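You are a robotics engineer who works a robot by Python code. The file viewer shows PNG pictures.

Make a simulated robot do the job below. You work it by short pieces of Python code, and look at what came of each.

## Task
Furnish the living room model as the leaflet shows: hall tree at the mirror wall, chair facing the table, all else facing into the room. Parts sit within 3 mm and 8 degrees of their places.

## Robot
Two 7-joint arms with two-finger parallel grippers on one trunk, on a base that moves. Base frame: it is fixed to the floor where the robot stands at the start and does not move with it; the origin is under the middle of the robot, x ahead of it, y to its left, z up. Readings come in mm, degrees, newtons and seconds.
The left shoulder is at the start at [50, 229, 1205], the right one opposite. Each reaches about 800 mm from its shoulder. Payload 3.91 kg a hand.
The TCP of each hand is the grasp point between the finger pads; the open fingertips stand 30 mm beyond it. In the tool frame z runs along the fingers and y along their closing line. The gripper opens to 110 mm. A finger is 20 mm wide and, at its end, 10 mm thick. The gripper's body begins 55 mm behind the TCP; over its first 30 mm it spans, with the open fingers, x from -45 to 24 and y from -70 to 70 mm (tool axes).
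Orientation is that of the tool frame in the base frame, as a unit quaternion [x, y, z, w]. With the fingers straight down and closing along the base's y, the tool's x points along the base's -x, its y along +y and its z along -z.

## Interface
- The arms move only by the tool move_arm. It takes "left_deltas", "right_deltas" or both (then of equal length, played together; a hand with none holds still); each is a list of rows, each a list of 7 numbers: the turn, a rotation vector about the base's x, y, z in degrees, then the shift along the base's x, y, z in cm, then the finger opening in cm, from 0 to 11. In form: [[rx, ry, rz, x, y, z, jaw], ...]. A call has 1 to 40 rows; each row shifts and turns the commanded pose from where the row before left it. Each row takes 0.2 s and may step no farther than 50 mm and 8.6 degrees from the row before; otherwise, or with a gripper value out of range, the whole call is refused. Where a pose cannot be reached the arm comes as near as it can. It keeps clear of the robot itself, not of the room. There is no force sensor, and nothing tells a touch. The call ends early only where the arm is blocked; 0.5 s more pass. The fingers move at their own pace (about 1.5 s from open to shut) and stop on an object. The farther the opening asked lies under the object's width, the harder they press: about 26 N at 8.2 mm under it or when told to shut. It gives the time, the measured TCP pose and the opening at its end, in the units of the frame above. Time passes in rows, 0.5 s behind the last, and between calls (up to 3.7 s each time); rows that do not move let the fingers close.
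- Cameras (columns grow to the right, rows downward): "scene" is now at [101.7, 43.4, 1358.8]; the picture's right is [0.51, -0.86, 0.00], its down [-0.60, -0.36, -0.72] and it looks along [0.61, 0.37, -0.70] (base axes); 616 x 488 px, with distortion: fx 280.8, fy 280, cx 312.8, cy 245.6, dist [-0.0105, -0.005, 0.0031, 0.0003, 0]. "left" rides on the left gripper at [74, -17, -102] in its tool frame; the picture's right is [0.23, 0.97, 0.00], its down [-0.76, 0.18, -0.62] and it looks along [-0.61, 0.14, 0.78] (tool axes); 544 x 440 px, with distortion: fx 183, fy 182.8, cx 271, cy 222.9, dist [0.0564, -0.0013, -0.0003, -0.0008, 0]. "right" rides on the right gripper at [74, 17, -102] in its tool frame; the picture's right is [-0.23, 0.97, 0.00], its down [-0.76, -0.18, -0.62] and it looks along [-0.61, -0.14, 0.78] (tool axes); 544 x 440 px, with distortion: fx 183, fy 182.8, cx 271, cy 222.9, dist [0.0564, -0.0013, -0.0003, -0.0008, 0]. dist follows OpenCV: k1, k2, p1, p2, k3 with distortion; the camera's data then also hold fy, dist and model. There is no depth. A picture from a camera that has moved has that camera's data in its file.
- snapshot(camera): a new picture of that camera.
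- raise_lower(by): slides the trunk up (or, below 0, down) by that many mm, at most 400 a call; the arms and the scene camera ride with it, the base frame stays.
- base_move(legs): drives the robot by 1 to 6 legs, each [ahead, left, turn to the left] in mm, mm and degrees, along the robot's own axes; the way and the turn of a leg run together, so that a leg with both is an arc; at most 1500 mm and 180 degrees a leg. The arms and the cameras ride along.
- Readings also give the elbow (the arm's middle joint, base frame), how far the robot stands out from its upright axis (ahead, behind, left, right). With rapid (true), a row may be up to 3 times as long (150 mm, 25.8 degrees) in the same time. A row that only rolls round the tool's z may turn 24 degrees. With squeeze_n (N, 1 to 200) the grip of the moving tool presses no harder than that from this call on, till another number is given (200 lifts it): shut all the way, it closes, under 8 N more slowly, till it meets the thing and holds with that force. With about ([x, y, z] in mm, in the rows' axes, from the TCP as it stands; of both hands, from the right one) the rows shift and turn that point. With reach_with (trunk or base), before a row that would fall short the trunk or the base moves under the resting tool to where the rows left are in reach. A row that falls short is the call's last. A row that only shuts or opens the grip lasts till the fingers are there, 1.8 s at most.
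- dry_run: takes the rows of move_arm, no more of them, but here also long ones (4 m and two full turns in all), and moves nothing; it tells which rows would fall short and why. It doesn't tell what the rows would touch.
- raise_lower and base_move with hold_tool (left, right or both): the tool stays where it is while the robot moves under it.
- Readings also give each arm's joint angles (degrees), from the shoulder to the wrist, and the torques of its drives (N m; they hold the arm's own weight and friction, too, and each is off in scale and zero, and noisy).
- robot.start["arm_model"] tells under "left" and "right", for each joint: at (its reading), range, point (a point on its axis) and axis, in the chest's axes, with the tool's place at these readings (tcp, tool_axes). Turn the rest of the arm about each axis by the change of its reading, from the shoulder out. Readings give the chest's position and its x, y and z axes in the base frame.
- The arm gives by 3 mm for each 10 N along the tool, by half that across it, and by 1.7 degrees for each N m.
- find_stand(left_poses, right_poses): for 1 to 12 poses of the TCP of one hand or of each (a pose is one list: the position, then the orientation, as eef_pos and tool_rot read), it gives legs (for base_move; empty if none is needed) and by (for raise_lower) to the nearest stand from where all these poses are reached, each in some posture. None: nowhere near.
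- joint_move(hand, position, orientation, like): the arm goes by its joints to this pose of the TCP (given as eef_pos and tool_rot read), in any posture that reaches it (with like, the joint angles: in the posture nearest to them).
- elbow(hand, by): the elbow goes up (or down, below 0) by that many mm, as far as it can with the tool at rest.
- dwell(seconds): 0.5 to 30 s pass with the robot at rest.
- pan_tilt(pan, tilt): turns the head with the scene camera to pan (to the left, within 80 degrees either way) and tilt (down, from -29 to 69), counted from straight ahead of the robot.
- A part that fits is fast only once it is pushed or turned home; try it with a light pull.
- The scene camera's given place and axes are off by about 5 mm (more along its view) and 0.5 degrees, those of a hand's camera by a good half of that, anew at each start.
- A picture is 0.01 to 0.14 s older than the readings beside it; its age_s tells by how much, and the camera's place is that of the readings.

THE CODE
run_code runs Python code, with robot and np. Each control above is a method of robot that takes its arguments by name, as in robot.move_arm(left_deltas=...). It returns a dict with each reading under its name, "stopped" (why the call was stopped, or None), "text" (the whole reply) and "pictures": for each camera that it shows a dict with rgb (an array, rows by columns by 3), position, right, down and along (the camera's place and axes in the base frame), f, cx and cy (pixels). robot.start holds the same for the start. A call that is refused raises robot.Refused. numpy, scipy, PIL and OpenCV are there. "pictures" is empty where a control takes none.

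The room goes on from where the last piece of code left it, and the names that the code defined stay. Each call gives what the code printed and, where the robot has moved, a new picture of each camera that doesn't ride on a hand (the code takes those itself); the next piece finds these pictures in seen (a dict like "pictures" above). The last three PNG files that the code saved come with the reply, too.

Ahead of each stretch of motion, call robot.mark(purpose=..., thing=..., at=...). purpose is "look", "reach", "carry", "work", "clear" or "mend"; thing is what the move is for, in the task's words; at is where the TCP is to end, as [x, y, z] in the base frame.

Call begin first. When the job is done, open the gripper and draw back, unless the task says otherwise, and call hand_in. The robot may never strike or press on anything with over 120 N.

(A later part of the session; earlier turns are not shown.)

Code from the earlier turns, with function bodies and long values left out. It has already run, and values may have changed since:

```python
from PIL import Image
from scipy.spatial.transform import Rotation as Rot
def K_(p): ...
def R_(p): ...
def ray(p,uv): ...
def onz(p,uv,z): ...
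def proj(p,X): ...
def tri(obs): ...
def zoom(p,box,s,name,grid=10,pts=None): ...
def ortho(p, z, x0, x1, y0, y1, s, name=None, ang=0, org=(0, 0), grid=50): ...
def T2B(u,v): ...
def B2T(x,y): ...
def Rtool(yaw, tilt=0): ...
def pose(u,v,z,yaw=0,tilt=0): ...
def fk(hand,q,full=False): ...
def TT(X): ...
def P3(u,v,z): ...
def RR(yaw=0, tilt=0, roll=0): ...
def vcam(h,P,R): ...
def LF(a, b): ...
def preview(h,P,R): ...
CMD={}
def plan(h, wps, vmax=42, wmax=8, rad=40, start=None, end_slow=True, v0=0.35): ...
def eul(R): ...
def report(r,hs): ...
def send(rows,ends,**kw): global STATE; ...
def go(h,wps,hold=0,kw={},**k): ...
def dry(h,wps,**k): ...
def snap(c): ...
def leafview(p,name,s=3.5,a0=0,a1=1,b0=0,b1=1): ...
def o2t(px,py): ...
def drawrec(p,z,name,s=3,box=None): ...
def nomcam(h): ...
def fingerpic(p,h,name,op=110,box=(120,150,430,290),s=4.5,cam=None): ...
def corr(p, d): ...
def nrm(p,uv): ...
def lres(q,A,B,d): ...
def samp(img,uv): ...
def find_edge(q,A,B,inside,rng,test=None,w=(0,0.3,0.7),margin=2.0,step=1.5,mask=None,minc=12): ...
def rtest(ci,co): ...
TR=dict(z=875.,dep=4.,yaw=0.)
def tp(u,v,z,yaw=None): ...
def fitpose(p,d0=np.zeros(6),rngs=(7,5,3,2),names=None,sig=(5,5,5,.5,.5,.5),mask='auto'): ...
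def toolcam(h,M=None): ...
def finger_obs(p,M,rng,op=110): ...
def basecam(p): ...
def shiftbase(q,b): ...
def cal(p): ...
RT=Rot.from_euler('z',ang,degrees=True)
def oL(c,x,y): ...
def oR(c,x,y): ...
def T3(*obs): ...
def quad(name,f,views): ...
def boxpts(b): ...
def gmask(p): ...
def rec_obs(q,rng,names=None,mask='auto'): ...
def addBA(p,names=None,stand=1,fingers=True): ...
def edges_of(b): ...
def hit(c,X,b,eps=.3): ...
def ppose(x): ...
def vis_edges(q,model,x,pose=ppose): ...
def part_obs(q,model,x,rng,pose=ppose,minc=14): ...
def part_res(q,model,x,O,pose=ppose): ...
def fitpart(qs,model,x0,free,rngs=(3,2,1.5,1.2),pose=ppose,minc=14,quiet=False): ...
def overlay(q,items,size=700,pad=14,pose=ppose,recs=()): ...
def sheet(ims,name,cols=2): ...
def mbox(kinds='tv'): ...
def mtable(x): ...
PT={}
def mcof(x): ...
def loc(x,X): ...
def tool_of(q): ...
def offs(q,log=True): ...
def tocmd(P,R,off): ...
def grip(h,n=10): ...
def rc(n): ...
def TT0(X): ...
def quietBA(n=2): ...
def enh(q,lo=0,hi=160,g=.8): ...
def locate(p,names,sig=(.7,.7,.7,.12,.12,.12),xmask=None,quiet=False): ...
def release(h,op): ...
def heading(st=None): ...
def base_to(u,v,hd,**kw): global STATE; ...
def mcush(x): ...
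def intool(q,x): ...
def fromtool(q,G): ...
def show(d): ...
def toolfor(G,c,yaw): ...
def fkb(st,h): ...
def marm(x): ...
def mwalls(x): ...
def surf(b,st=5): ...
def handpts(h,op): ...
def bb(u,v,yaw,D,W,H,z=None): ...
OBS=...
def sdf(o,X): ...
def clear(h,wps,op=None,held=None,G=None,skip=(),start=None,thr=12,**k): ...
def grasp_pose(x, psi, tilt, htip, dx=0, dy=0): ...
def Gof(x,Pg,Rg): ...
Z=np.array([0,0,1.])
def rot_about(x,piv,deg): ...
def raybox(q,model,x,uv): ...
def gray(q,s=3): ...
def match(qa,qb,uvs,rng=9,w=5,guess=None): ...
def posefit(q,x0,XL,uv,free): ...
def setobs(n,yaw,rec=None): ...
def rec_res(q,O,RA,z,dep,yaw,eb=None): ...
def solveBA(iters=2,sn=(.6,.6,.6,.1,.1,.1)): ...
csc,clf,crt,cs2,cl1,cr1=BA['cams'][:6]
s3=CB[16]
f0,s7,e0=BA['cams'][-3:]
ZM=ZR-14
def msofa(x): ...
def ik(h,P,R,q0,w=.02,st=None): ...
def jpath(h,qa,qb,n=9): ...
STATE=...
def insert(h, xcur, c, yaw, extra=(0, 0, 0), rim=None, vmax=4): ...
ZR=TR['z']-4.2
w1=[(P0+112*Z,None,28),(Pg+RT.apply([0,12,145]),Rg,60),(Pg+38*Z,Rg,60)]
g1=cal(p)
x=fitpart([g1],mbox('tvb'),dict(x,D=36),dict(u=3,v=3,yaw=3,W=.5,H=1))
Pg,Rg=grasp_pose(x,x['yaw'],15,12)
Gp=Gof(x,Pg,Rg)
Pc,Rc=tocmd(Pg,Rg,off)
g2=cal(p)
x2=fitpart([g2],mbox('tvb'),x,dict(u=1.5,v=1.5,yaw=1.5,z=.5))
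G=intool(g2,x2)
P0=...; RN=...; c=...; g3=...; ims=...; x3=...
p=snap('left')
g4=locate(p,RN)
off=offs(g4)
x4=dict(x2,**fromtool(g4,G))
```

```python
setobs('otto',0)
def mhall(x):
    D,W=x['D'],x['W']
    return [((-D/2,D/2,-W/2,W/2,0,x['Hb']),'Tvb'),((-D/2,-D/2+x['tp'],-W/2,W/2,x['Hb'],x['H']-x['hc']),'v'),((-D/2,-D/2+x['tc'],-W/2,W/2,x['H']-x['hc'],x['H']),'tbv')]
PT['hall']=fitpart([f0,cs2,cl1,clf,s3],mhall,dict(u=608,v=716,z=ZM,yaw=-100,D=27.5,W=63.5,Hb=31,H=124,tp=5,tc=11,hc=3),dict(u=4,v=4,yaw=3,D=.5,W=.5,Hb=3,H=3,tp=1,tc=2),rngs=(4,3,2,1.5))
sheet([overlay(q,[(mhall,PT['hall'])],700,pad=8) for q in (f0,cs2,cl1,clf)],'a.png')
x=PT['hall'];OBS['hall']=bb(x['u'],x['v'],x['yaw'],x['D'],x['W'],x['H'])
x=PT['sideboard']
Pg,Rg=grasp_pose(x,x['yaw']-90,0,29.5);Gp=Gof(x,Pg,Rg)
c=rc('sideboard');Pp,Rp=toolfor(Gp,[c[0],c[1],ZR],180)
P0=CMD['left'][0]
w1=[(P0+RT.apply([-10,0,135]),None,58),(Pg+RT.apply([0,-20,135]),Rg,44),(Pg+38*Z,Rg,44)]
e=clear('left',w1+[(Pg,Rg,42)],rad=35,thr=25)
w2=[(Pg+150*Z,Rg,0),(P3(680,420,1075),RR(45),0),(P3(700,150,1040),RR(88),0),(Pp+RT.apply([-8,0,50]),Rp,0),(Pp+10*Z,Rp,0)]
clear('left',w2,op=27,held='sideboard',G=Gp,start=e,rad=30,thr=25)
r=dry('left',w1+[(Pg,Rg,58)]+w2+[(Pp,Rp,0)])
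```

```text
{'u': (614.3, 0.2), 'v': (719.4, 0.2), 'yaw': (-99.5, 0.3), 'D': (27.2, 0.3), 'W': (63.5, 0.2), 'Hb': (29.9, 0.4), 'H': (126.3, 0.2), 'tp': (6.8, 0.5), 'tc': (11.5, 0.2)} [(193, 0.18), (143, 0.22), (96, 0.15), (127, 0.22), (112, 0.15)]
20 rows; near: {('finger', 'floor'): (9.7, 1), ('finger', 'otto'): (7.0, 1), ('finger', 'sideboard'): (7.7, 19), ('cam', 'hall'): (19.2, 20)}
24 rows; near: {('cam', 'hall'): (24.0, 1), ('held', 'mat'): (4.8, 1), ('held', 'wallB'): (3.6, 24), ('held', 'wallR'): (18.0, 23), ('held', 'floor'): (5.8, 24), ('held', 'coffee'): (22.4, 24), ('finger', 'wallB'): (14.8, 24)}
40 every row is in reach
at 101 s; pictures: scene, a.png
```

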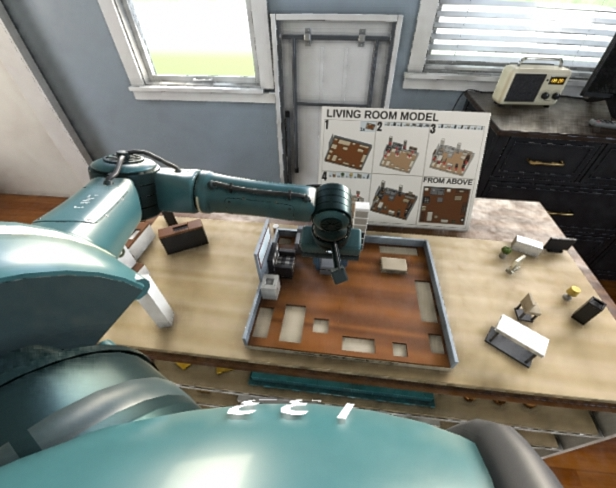

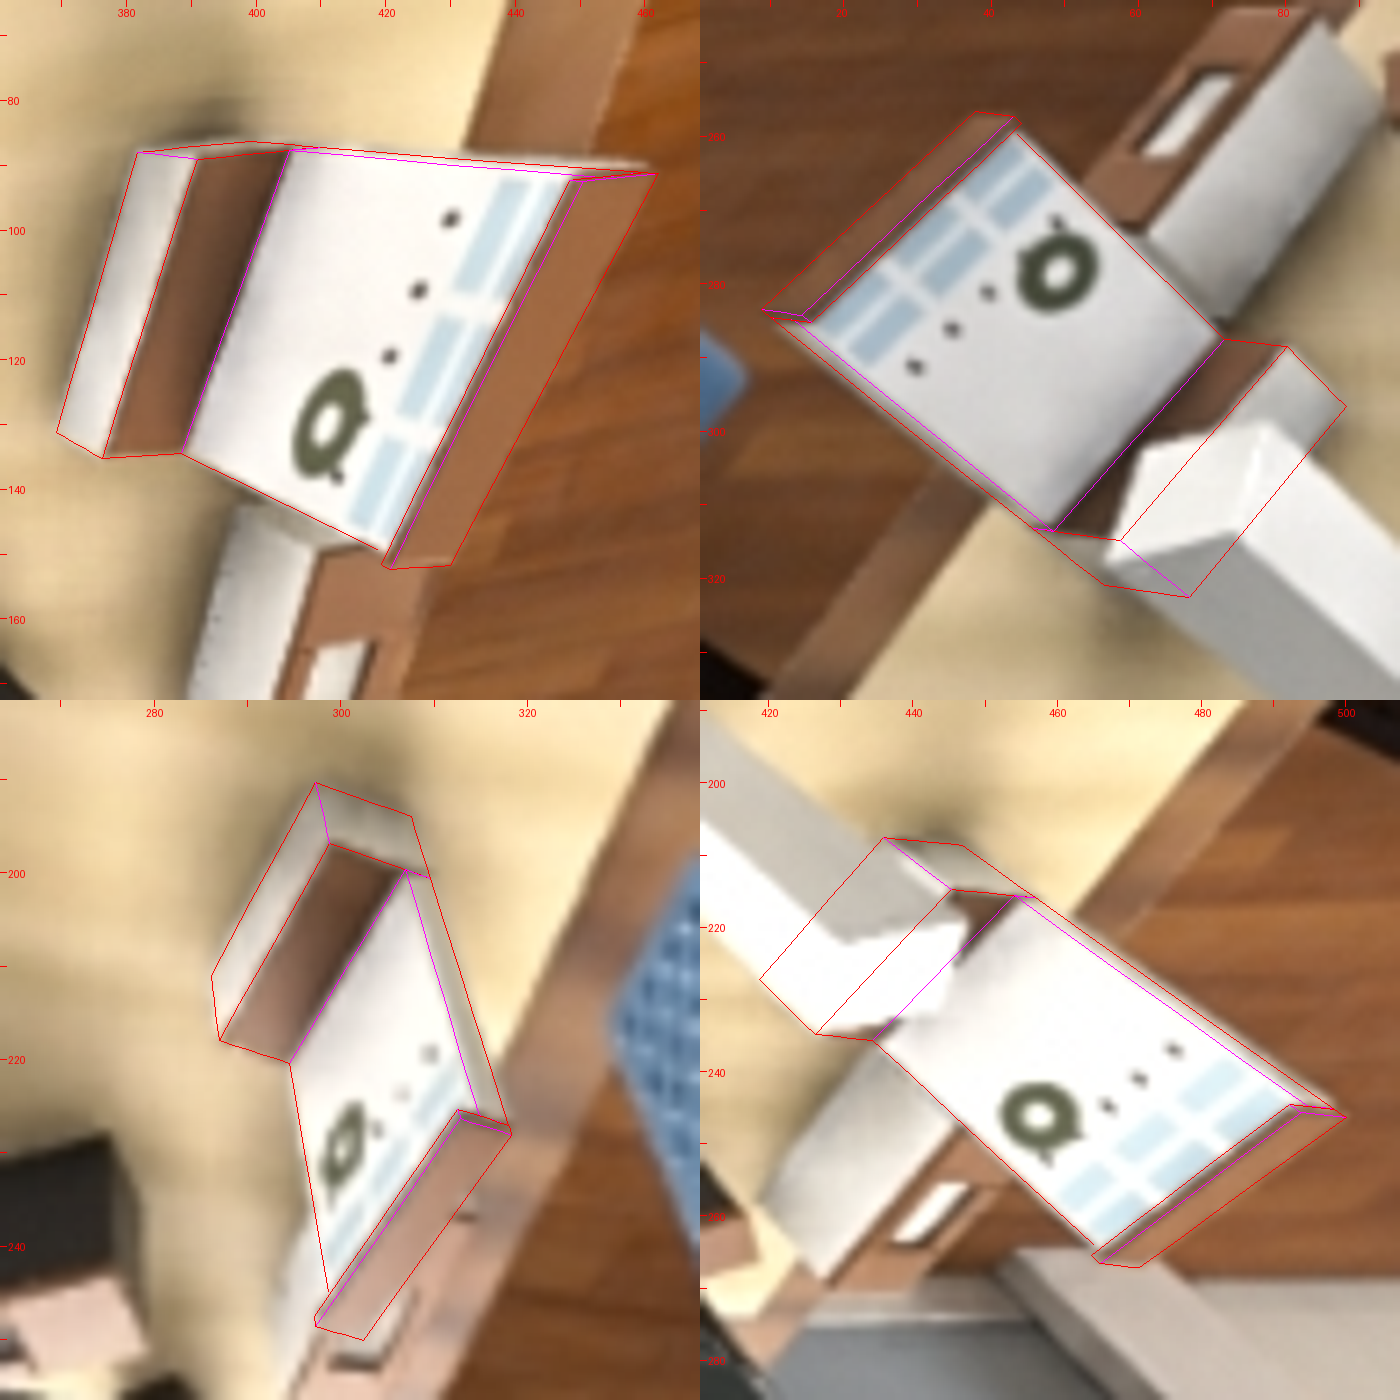

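```python
robot.mark(purpose="clear",thing="ottoman",at=list(P0+135*Z))
release('left',58)
robot.mark(purpose="reach",thing="sideboard",at=list(Pg))
go('left',w1,rad=35)
p=snap('left');h1=cal(p);off=offs(h1)
zoom(p,(20,0,544,280),3,'a.png',grid=20)
def mcab(x): return [((-x['D']/2,x['D']/2,-x['W']/2,x['W']/2,x['H']-x['t'],x['H']),'tvB'),((-x['D']/2,x['D']/2,-x['W']/2,x['W']/2,0,x['H']-x['t']),'vb')]
x=fitpart([h1],mcab,dict(PT['sideboard'],t=4),dict(u=3,v=3,yaw=3,D=.5,W=.5,H=1,t=1))
sheet([overlay(h1,[(mcab,x)],900)],'b.png')
```

```text
left cmd [680.2 281.  905.2] [ 0.11 15.32 -0.41] | got [680.6 281.3 904.7] [ 0.18 15.25 -0.44] open 58.1 q [70.2, 49.3, -87.5, 108.6, 58.2, -81.0, 87.6]
t 101.3 chest z 1206.1 stopped: None
left cmd [723.  767.  947.7] [-1.53 -0.    0.  ] | got [722.7 766.8 946.6] [-1.52 -0.01 -0.11] open 44.1 q [65.2, 95.3, -82.3, 70.8, 98.0, -74.8, -1.9]
t 105.5 chest z 1206.9 stopped: None
true [722.9 766.3 946.8] [-1.55 -0.01 -0.11] true-cmd [-0.04 -0.74 -0.93] [-0.11  0.01 -0.02]
{'u': (722.3, 0.2), 'v': (765.1, 0.1), 'yaw': (88.5, 0.2), 'D': (27.0, 0.2), 'W': (90.3, 0.4), 'H': (45.6, 0.5), 't': (4.7, 0.7)} [(126, 0.12)]
at 106 s; pictures: scene, a.png, b.png
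```

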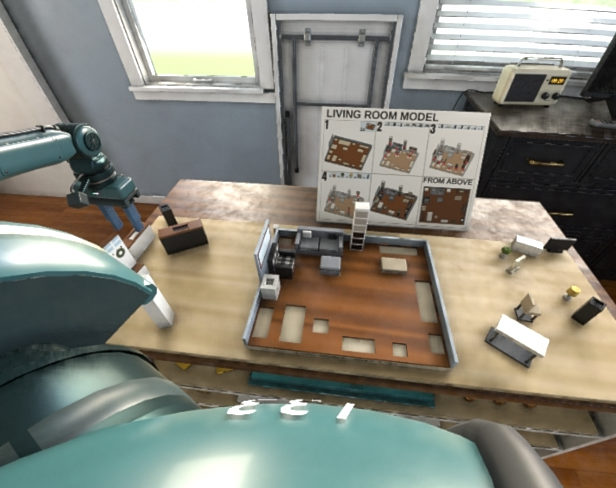

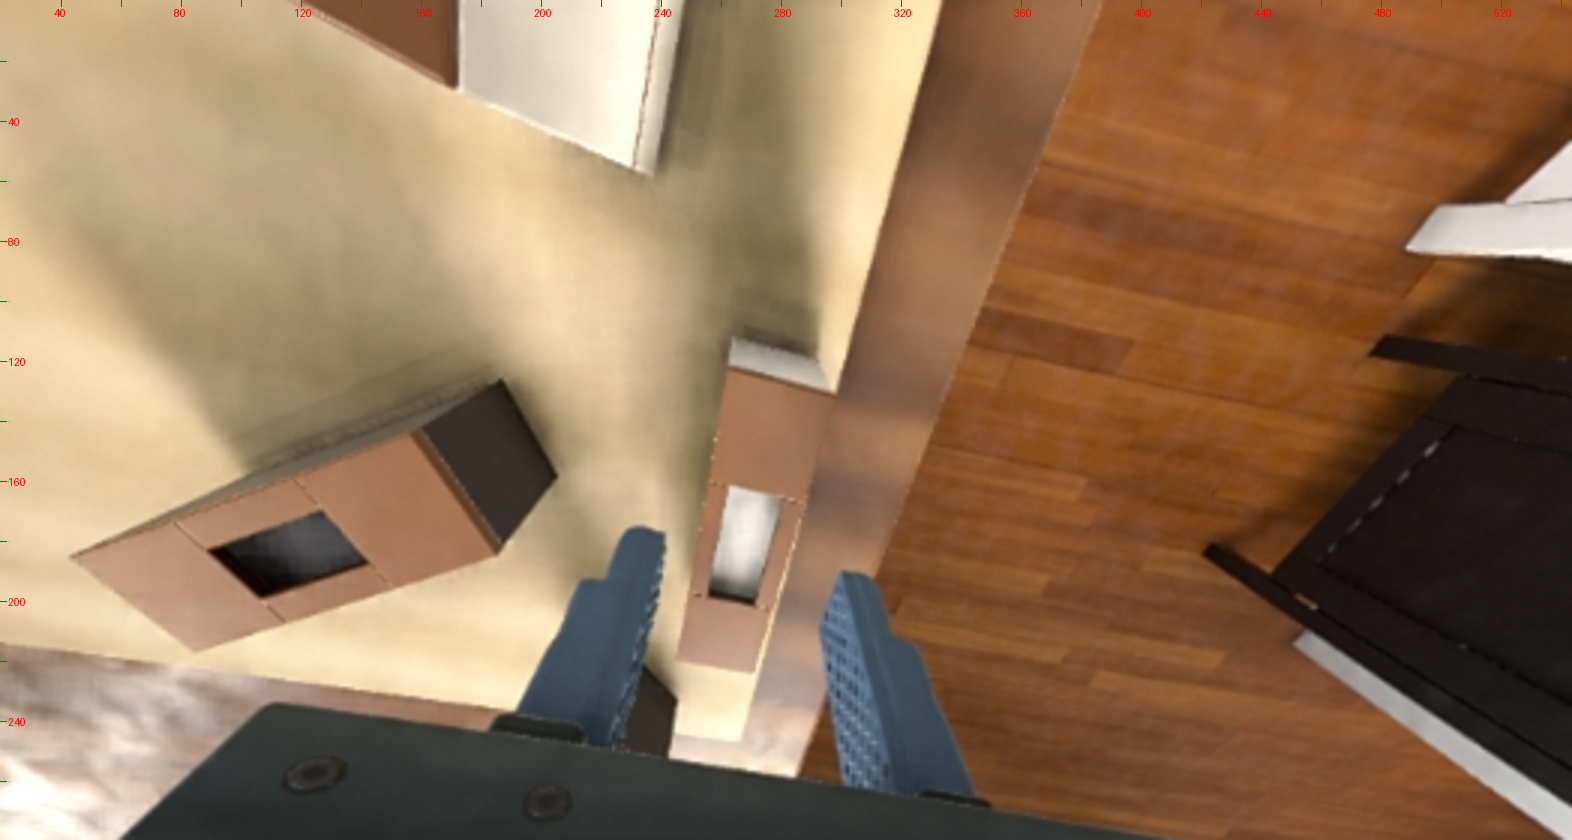

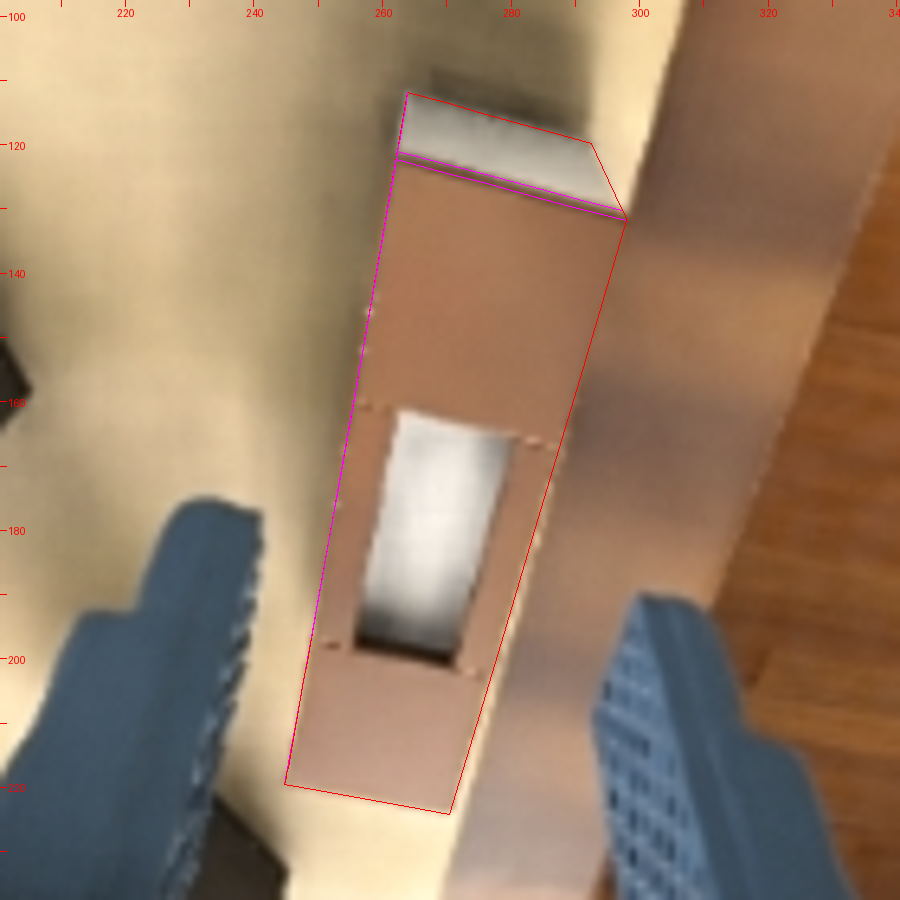

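```python
PT['sideboard']=x
print('slot',loc(x,onz(h1,[(262.6,161.2),(280.2,165),(271.2,201.5),(255.3,198.7)],ZM+x['H'])))
Pg,Rg=grasp_pose(x,x['yaw']-90,0,30);Gp=Gof(x,Pg,Rg);Pc,Rc=tocmd(Pg,Rg,off)
go('left',[(Pc+24*Z,Rc,42),(Pc,Rc,42)],vmax=20,rad=4)
grip('left',26)
p=snap('left');h2=cal(p);offs(h2,False)
x2=fitpart([h2],mcab,x,dict(u=1.5,v=1.5,yaw=1.5,z=.5))
G=intool(h2,x2);print(G[0].round(2),Gp[0].round(2))
ims=[overlay(h2,[(mcab,x2)],750)]
if 24<STATE['left_opening']<29:
    c=rc('sideboard')
    Pp,Rp=tocmd(*toolfor(G,[c[0]-.8,c[1],TR['z']+6.5],180+TR['yaw']),(RT.apply([0,-.5,-.5]),Rot.identity()))
    robot.mark(purpose="carry",thing="sideboard",at=list(Pp-10*Z))
    P0=CMD['left'][0]
    w=[(P0+155*Z,None,0),(P3(680,420,1075),RR(45),0),(P3(700,150,1040),RR(88),0),(Pp+RT.apply([-8,0,50]),Rp,0),(Pp,Rp,0)]
    clear('left',w,op=27,held='sideboard',G=G,rad=35,thr=25)
    go('left',w,rad=35,v0=.15)
    p=snap('left');RN=['tvstand','endt','pstand','bench'];h3=locate(p,RN);off=offs(h3)
    x0=dict(x2,**fromtool(h3,G));show(fromtool(h3,G))
    x3=fitpart([h3],mcab,x0,dict(u=1,v=1,yaw=1,z=1));print(c)
    zoom(p,(20,0,544,280),3,'b.png',grid=20)
    s=snap('scene')
    ims+=[overlay(h3,[(mcab,x3)],750,recs=['sideboard']),zoom(h3,(230,90,330,170),7.5,'/tmp/t.jpg'),zoom(s,(360,205,440,285),9,'/tmp/t.jpg')]
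sheet(ims,'a.png')
```

```text
slot [[ -7.7  18.1  45.6]
 [  7.1  18.3  45.6]
 [  7.9 -17.8  45.6]
 [ -7.4 -18.2  45.6]]
left cmd [722.4 765.8 911.2] [-1.46  0.01  0.11] | got [721.7 766.  911.4] [-1.52 -0.01 -0.11] open 41.7 q [62.0, 93.2, -85.7, 69.1, 100.5, -68.6, -2.4]
t 106.6 chest z 1206.9 stopped: None
left cmd [722.4 765.8 911.2] [-1.46  0.01  0.11] | got [721.8 765.9 911.5] [-1.52 -0.01 -0.11] open 26.5 q [62.0, 93.2, -85.7, 69.1, 100.4, -68.6, -2.4]
t 107.4 chest z 1206.9 stopped: None
true [721.9 765.5 912.4] [-1.54  0.02 -0.09] true-cmd [-0.5  -0.32  1.22] [-0.2  -0.01 -0.08]
{'u': (722.4, 0.1), 'v': (765.7, 0.2), 'yaw': (88.0, 0.2), 'z': (851.0, 0.4)} [(99, 0.28)]
[-0.51  0.33 61.34] [ 0.  0. 60.]
24 rows; near: {('held', 'mat'): (4.3, 1), ('held', 'wallB'): (4.4, 24), ('held', 'wallR'): (18.5, 23), ('held', 'floor'): (7.0, 24), ('held', 'coffee'): (22.0, 24), ('finger', 'wallB'): (17.9, 24)}
left cmd [766.2 120.8 936.8] [ 9.052e+01  2.000e-02 -9.000e-02] | got [765.5 118.8 937.2] [90.34  0.14 -0.18] open 26.5 q [75.6, 10.0, -74.3, 45.5, 70.6, -89.2, 149.2]
t 112.8 chest z 1208.7 stopped: None
loc [-0.36  0.2   1.06 -0.1  -0.23 -0.06] 222 0.11
true [766.2 120.7 936.9] [90.34  0.32 -0.35] true-cmd [ 0.04 -0.06  0.1 ] [ 0.31 -0.26 -0.19]
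{'u': 766.27, 'v': 121.58, 'z': 875.52, 'yaw': 179.85, 'ry': 0.26, 'rx': -0.31}
{'u': (766.6, 0.2), 'v': (121.1, 0.1), 'yaw': (180.1, 0.4), 'z': (877.1, 0.3)} [(99, 0.18)]
[766.74990281 120.81329638 864.13617642]
at 113 s; pictures: scene, b.png, a.png
```

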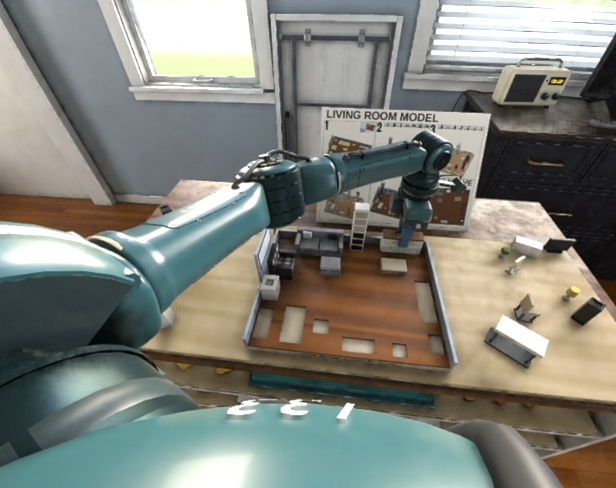

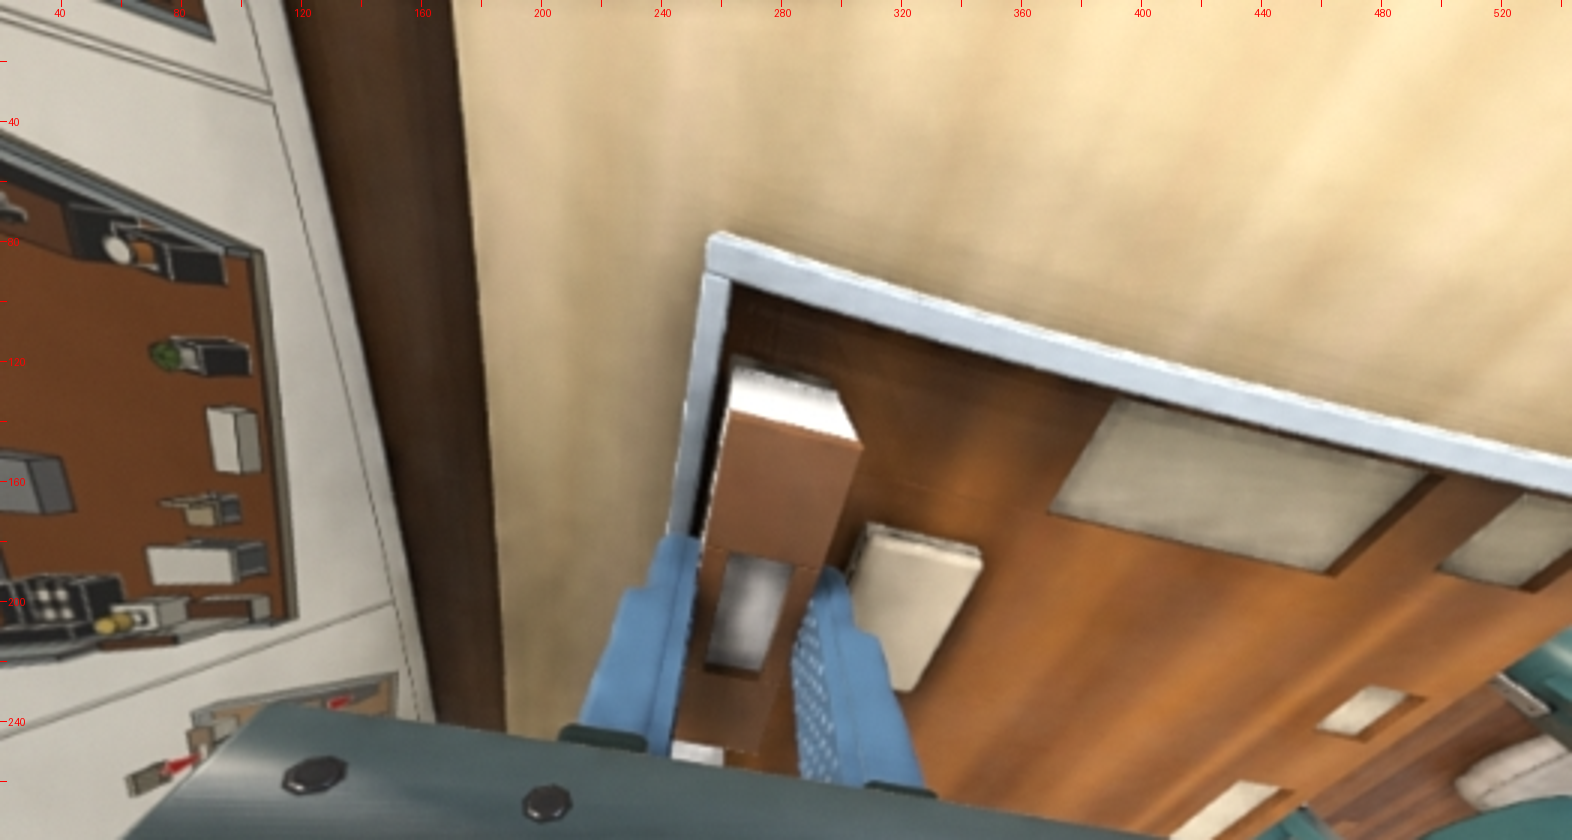

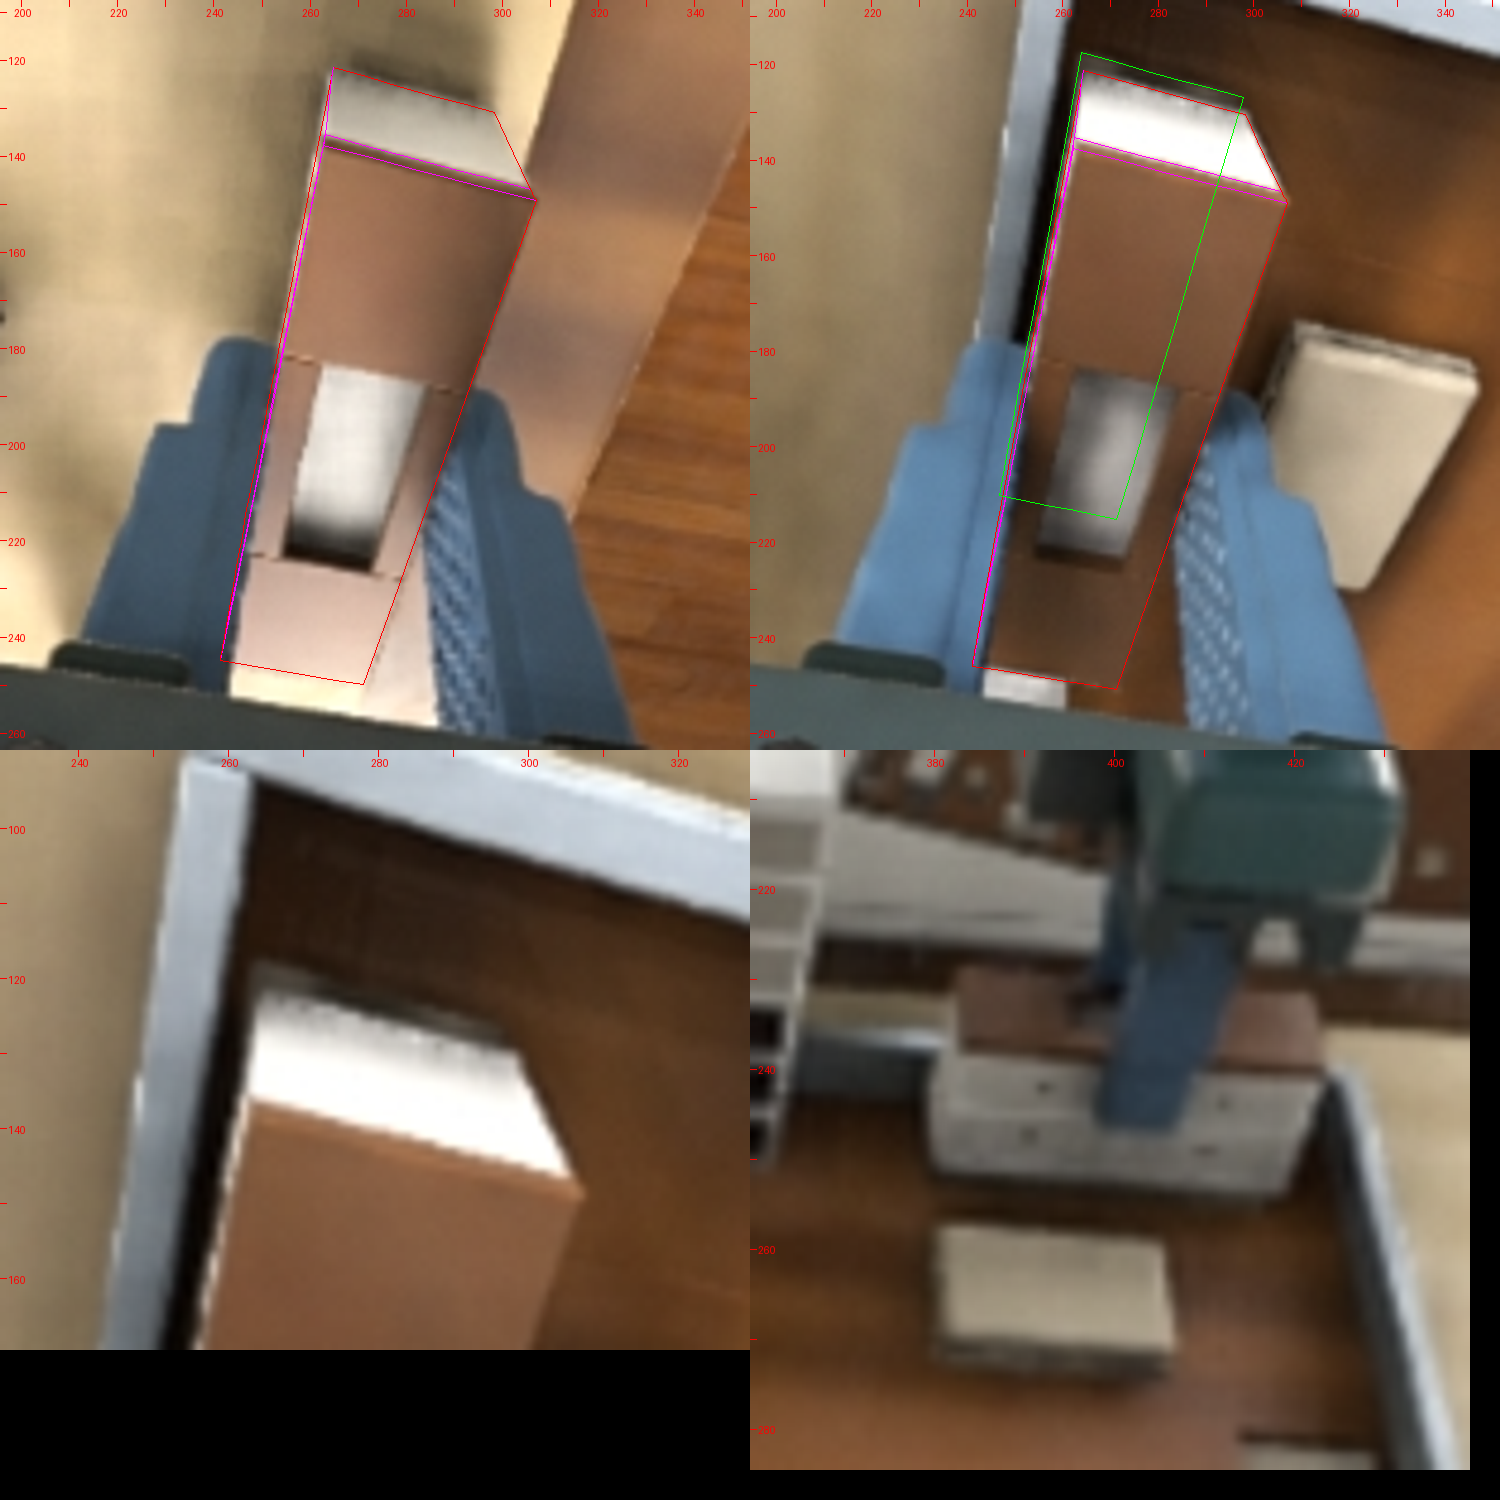

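```python
G=intool(h3,x3)
insert('left',dict(x3,z=876.9),[c[0],c[1],ZR],180+TR['yaw'],vmax=5)
p=snap('left');h4=locate(p,RN);off=offs(h4);show(fromtool(h4,G));print(c)
x4=dict(x2,**fromtool(h4,G))
print(match(h3,p,[(263,136),(305,147),(263,183),(283,187),(255,221)],rng=4).round(2))
sheet([overlay(h4,[(mcab,x4)],750,recs=['sideboard']),zoom(h4,(230,90,330,170),7.5,'/tmp/t.jpg')],'a.png')
leafview(h4,'b.png',10,.36,.68,.02,.3)
```

```text
move [  0.19  -0.32 -12.68] yaw -0.03
left cmd [766.4 120.5 924.1] [ 9.049e+01  2.000e-02 -9.000e-02] | got [765.9 119.9 924.3] [90.25  0.14 -0.18] open 26.5 q [74.6, 9.6, -74.4, 44.4, 70.0, -88.0, 148.6]
t 113.9 chest z 1208.7 stopped: None
loc [-0.75 -0.12  0.3  -0.13 -0.14 -0.09] 204 0.1
true [766.7 121.2 924.9] [90.23  0.32 -0.33] true-cmd [0.29 0.74 0.82] [ 0.3  -0.24 -0.26]
{'u': 766.98, 'v': 121.61, 'z': 865.13, 'yaw': 179.96, 'ry': 0.24, 'rx': -0.3}
[766.74990281 120.81329638 864.13617642]
[[ 0.    0.33  0.99]
 [ 0.    0.    0.99]
 [ 0.   -0.33  0.87]
 [-3.    1.    0.75]
 [ 0.    0.    0.98]]
at 114 s; pictures: scene, a.png, b.png
```

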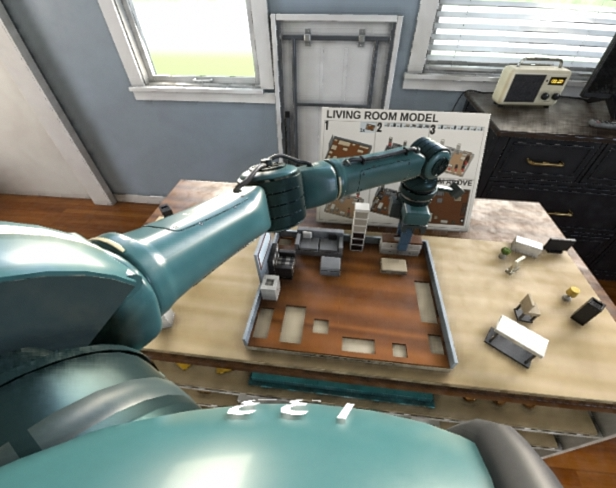

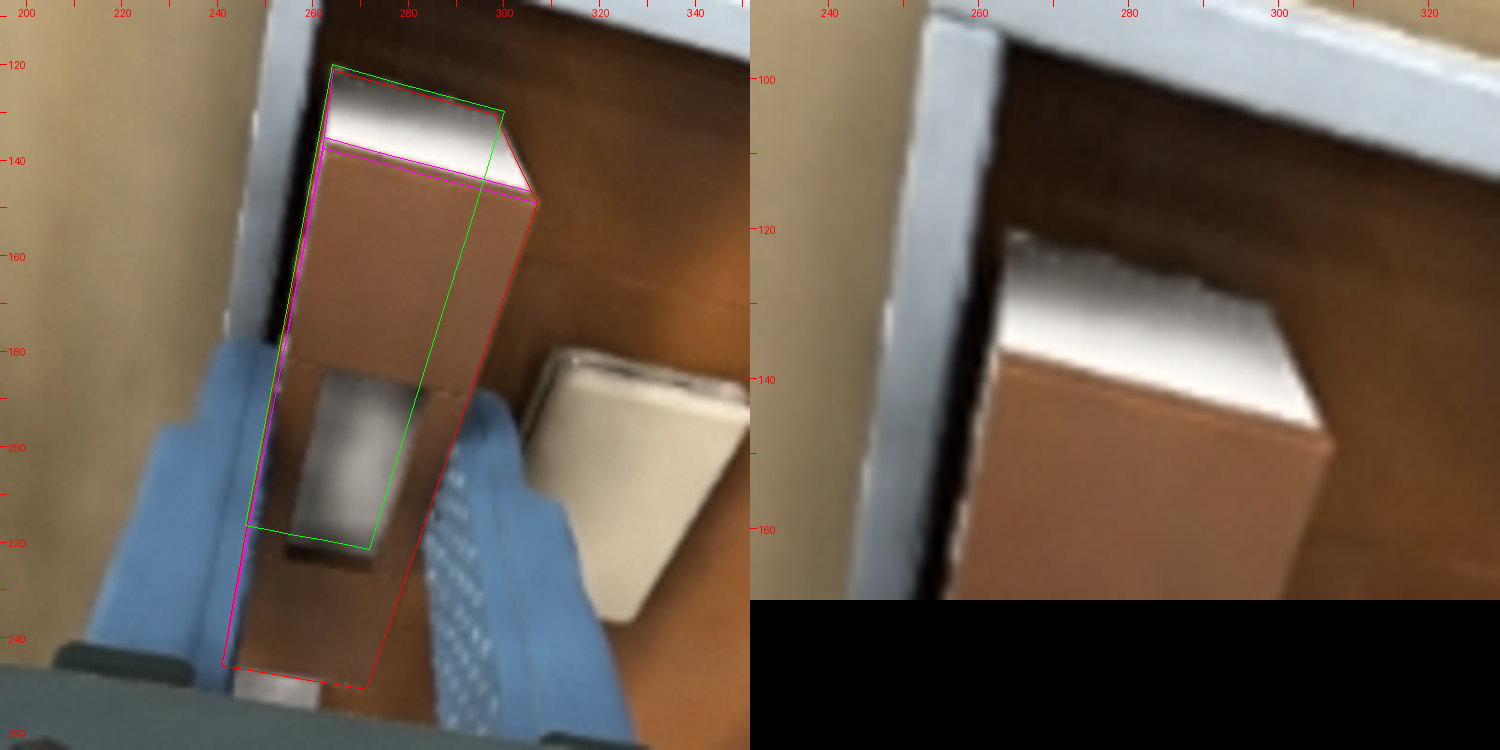

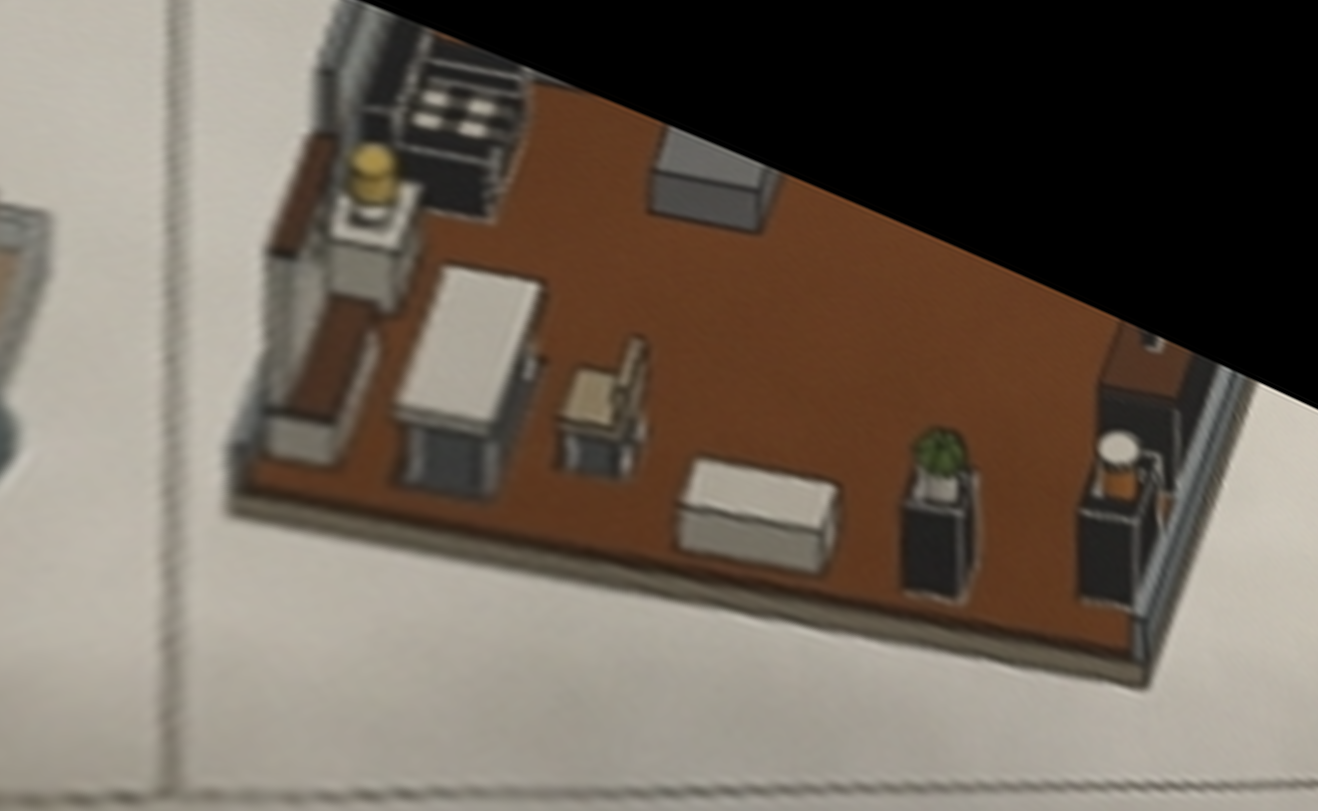

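```python
import inspect
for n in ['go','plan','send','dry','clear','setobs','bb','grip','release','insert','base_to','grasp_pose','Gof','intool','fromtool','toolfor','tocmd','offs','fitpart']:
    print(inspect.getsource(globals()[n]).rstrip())
for k in ['bookR','bookL','hall','tvstand','endt','table']: print(k,end=' ');show(PT[k])
```

```text
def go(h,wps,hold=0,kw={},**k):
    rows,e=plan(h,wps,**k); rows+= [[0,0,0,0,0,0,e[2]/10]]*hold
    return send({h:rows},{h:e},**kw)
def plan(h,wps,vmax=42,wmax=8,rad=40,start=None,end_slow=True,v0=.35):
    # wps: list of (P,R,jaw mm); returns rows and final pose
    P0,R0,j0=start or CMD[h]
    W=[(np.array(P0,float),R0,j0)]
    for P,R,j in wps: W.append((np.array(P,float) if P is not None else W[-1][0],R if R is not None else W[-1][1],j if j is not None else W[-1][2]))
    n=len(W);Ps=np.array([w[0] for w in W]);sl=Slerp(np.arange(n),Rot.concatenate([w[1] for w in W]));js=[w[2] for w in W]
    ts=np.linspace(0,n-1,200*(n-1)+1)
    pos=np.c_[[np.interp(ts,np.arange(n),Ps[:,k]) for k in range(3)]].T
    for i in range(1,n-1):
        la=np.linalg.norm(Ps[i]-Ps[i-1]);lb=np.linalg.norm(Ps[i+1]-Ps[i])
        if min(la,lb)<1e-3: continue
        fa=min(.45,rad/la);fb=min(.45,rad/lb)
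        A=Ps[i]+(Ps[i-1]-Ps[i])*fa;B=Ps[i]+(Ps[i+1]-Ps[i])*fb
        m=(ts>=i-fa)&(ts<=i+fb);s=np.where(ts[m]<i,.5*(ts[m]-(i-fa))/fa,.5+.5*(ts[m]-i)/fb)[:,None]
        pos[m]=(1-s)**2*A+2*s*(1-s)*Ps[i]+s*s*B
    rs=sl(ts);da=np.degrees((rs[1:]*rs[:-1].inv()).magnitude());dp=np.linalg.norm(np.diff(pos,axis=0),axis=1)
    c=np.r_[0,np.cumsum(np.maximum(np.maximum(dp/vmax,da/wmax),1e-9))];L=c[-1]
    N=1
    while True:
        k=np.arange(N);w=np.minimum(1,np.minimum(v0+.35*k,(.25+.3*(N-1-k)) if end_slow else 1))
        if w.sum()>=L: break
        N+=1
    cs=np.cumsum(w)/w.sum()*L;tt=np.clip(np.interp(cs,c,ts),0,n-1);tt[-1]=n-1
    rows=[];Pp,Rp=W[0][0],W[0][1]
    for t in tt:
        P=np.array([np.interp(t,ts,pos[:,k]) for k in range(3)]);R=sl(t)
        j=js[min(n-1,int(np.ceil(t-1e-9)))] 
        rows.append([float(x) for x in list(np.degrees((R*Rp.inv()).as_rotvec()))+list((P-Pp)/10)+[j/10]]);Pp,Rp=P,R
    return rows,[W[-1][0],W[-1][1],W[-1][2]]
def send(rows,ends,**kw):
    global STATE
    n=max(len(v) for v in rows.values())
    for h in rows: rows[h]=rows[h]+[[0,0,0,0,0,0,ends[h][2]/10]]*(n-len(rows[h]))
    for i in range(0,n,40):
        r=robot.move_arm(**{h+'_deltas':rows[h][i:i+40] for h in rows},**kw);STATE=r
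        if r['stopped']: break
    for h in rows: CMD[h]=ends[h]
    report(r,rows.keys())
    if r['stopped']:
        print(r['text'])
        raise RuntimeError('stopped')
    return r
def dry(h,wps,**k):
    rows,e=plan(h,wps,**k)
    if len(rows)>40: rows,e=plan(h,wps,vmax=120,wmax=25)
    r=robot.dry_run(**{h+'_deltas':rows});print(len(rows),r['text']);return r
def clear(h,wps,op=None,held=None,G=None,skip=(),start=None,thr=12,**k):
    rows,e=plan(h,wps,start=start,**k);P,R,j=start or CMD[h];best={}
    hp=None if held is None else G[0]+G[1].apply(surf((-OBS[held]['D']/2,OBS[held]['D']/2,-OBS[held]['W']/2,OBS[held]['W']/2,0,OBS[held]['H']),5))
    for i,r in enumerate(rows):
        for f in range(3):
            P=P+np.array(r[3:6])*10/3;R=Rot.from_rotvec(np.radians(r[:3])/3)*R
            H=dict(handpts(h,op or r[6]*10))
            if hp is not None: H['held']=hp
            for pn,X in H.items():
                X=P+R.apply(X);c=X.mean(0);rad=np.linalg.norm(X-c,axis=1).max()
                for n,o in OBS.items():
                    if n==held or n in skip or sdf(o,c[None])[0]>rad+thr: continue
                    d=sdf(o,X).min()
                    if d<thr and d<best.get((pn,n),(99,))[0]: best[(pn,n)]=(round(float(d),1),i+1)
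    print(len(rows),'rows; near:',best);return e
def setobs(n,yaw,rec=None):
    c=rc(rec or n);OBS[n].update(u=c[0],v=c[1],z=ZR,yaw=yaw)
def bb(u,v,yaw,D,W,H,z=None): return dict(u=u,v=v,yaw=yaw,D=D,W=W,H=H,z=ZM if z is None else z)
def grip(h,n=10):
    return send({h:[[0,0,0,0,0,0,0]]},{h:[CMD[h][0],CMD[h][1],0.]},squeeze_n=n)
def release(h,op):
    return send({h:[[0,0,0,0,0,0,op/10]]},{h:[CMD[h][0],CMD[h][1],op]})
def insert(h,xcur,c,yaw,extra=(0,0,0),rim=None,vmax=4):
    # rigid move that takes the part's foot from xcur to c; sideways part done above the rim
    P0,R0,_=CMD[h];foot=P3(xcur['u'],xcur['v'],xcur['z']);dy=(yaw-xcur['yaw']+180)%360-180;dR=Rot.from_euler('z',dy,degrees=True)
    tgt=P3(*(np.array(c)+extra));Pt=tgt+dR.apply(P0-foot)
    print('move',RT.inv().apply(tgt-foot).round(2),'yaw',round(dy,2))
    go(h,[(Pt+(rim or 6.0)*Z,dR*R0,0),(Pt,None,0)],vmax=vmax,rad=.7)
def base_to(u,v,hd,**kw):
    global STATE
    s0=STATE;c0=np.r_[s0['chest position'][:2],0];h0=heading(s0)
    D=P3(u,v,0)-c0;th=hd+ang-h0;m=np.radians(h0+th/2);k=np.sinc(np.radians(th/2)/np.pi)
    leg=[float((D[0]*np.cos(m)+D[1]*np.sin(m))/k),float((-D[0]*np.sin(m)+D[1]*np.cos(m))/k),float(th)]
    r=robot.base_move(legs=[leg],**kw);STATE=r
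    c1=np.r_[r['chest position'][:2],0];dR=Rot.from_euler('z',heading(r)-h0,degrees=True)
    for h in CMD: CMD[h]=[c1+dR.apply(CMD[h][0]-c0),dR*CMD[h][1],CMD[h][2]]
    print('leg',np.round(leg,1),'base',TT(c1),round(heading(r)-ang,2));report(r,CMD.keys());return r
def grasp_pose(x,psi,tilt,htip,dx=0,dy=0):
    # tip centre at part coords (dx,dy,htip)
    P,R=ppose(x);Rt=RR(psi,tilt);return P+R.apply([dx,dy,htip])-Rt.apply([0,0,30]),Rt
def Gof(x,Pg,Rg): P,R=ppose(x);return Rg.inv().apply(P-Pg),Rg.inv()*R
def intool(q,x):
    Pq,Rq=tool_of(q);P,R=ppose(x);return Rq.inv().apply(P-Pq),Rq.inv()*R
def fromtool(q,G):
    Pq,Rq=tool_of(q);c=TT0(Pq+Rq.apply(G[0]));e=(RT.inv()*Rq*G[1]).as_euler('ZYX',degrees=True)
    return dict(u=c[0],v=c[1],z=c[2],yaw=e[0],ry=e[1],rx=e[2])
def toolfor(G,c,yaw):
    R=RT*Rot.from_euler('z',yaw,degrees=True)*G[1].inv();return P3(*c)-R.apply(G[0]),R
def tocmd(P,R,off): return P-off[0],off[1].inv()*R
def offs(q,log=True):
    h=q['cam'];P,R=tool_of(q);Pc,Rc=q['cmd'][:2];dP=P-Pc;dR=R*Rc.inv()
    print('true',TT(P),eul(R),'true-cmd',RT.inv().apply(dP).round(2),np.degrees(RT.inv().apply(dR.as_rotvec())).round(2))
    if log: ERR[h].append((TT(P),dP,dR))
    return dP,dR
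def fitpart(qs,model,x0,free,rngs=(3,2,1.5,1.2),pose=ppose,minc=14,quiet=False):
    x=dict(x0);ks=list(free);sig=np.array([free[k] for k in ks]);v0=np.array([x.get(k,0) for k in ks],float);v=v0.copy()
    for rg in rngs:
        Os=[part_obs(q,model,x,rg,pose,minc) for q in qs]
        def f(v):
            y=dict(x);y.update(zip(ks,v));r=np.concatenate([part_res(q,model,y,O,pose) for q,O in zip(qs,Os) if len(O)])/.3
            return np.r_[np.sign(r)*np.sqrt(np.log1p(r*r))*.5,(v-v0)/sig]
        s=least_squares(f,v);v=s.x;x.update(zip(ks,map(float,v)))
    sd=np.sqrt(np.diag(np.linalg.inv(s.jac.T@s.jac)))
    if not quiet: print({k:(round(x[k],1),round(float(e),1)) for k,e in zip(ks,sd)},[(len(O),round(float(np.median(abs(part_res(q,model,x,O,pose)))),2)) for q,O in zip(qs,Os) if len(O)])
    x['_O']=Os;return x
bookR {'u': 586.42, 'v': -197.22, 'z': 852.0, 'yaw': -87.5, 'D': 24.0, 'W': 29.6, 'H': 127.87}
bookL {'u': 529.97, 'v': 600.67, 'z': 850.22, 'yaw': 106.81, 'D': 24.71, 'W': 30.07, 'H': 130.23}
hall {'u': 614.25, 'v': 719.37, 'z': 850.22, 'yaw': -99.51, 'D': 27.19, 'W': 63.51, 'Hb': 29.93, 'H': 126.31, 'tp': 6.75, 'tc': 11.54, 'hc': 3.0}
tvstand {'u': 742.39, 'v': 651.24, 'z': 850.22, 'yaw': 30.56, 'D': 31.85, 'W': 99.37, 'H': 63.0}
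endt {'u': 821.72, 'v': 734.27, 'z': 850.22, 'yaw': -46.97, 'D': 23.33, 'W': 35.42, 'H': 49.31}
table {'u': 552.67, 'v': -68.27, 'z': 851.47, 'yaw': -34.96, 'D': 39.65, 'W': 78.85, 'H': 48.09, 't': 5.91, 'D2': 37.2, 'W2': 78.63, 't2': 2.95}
at 114 s; pictures: none, as the robot has not moved
```

```python
setobs('sideboard',180)
q=snap('scene');Image.fromarray(q['rgb']).resize((1232,976),Image.BICUBIC).save('a.png')
x=PT['bookL'];psi=x['yaw']-180
Pg,Rg=grasp_pose(x,psi,0,x['H']-45);print(TT(Pg),eul(Rg))
P0,R0,_=CMD['left']
Ph=Pg+52*Z
wps=[(P0+60*Z,R0,40),(P3(755,130,1050),RR(80),50),(P3(640,380,1075),RR(5),55),(Ph+25*Z,Rg,55),(Ph,Rg,55)]
clear('left',wps,start=[P0,R0,40],thr=22)
dry('left',wps)
```

```text
[530.  600.7 965.4] [-73.19  -0.     0.  ]
26 rows; near: {('finger', 'wallB'): (9.9, 1), ('finger', 'coffee'): (21.8, 1), ('finger', 'sideboard'): (6.3, 1), ('finger', 'bookL'): (14.3, 26)}
26 every row is in reach
at 114 s; pictures: scene, a.png
```

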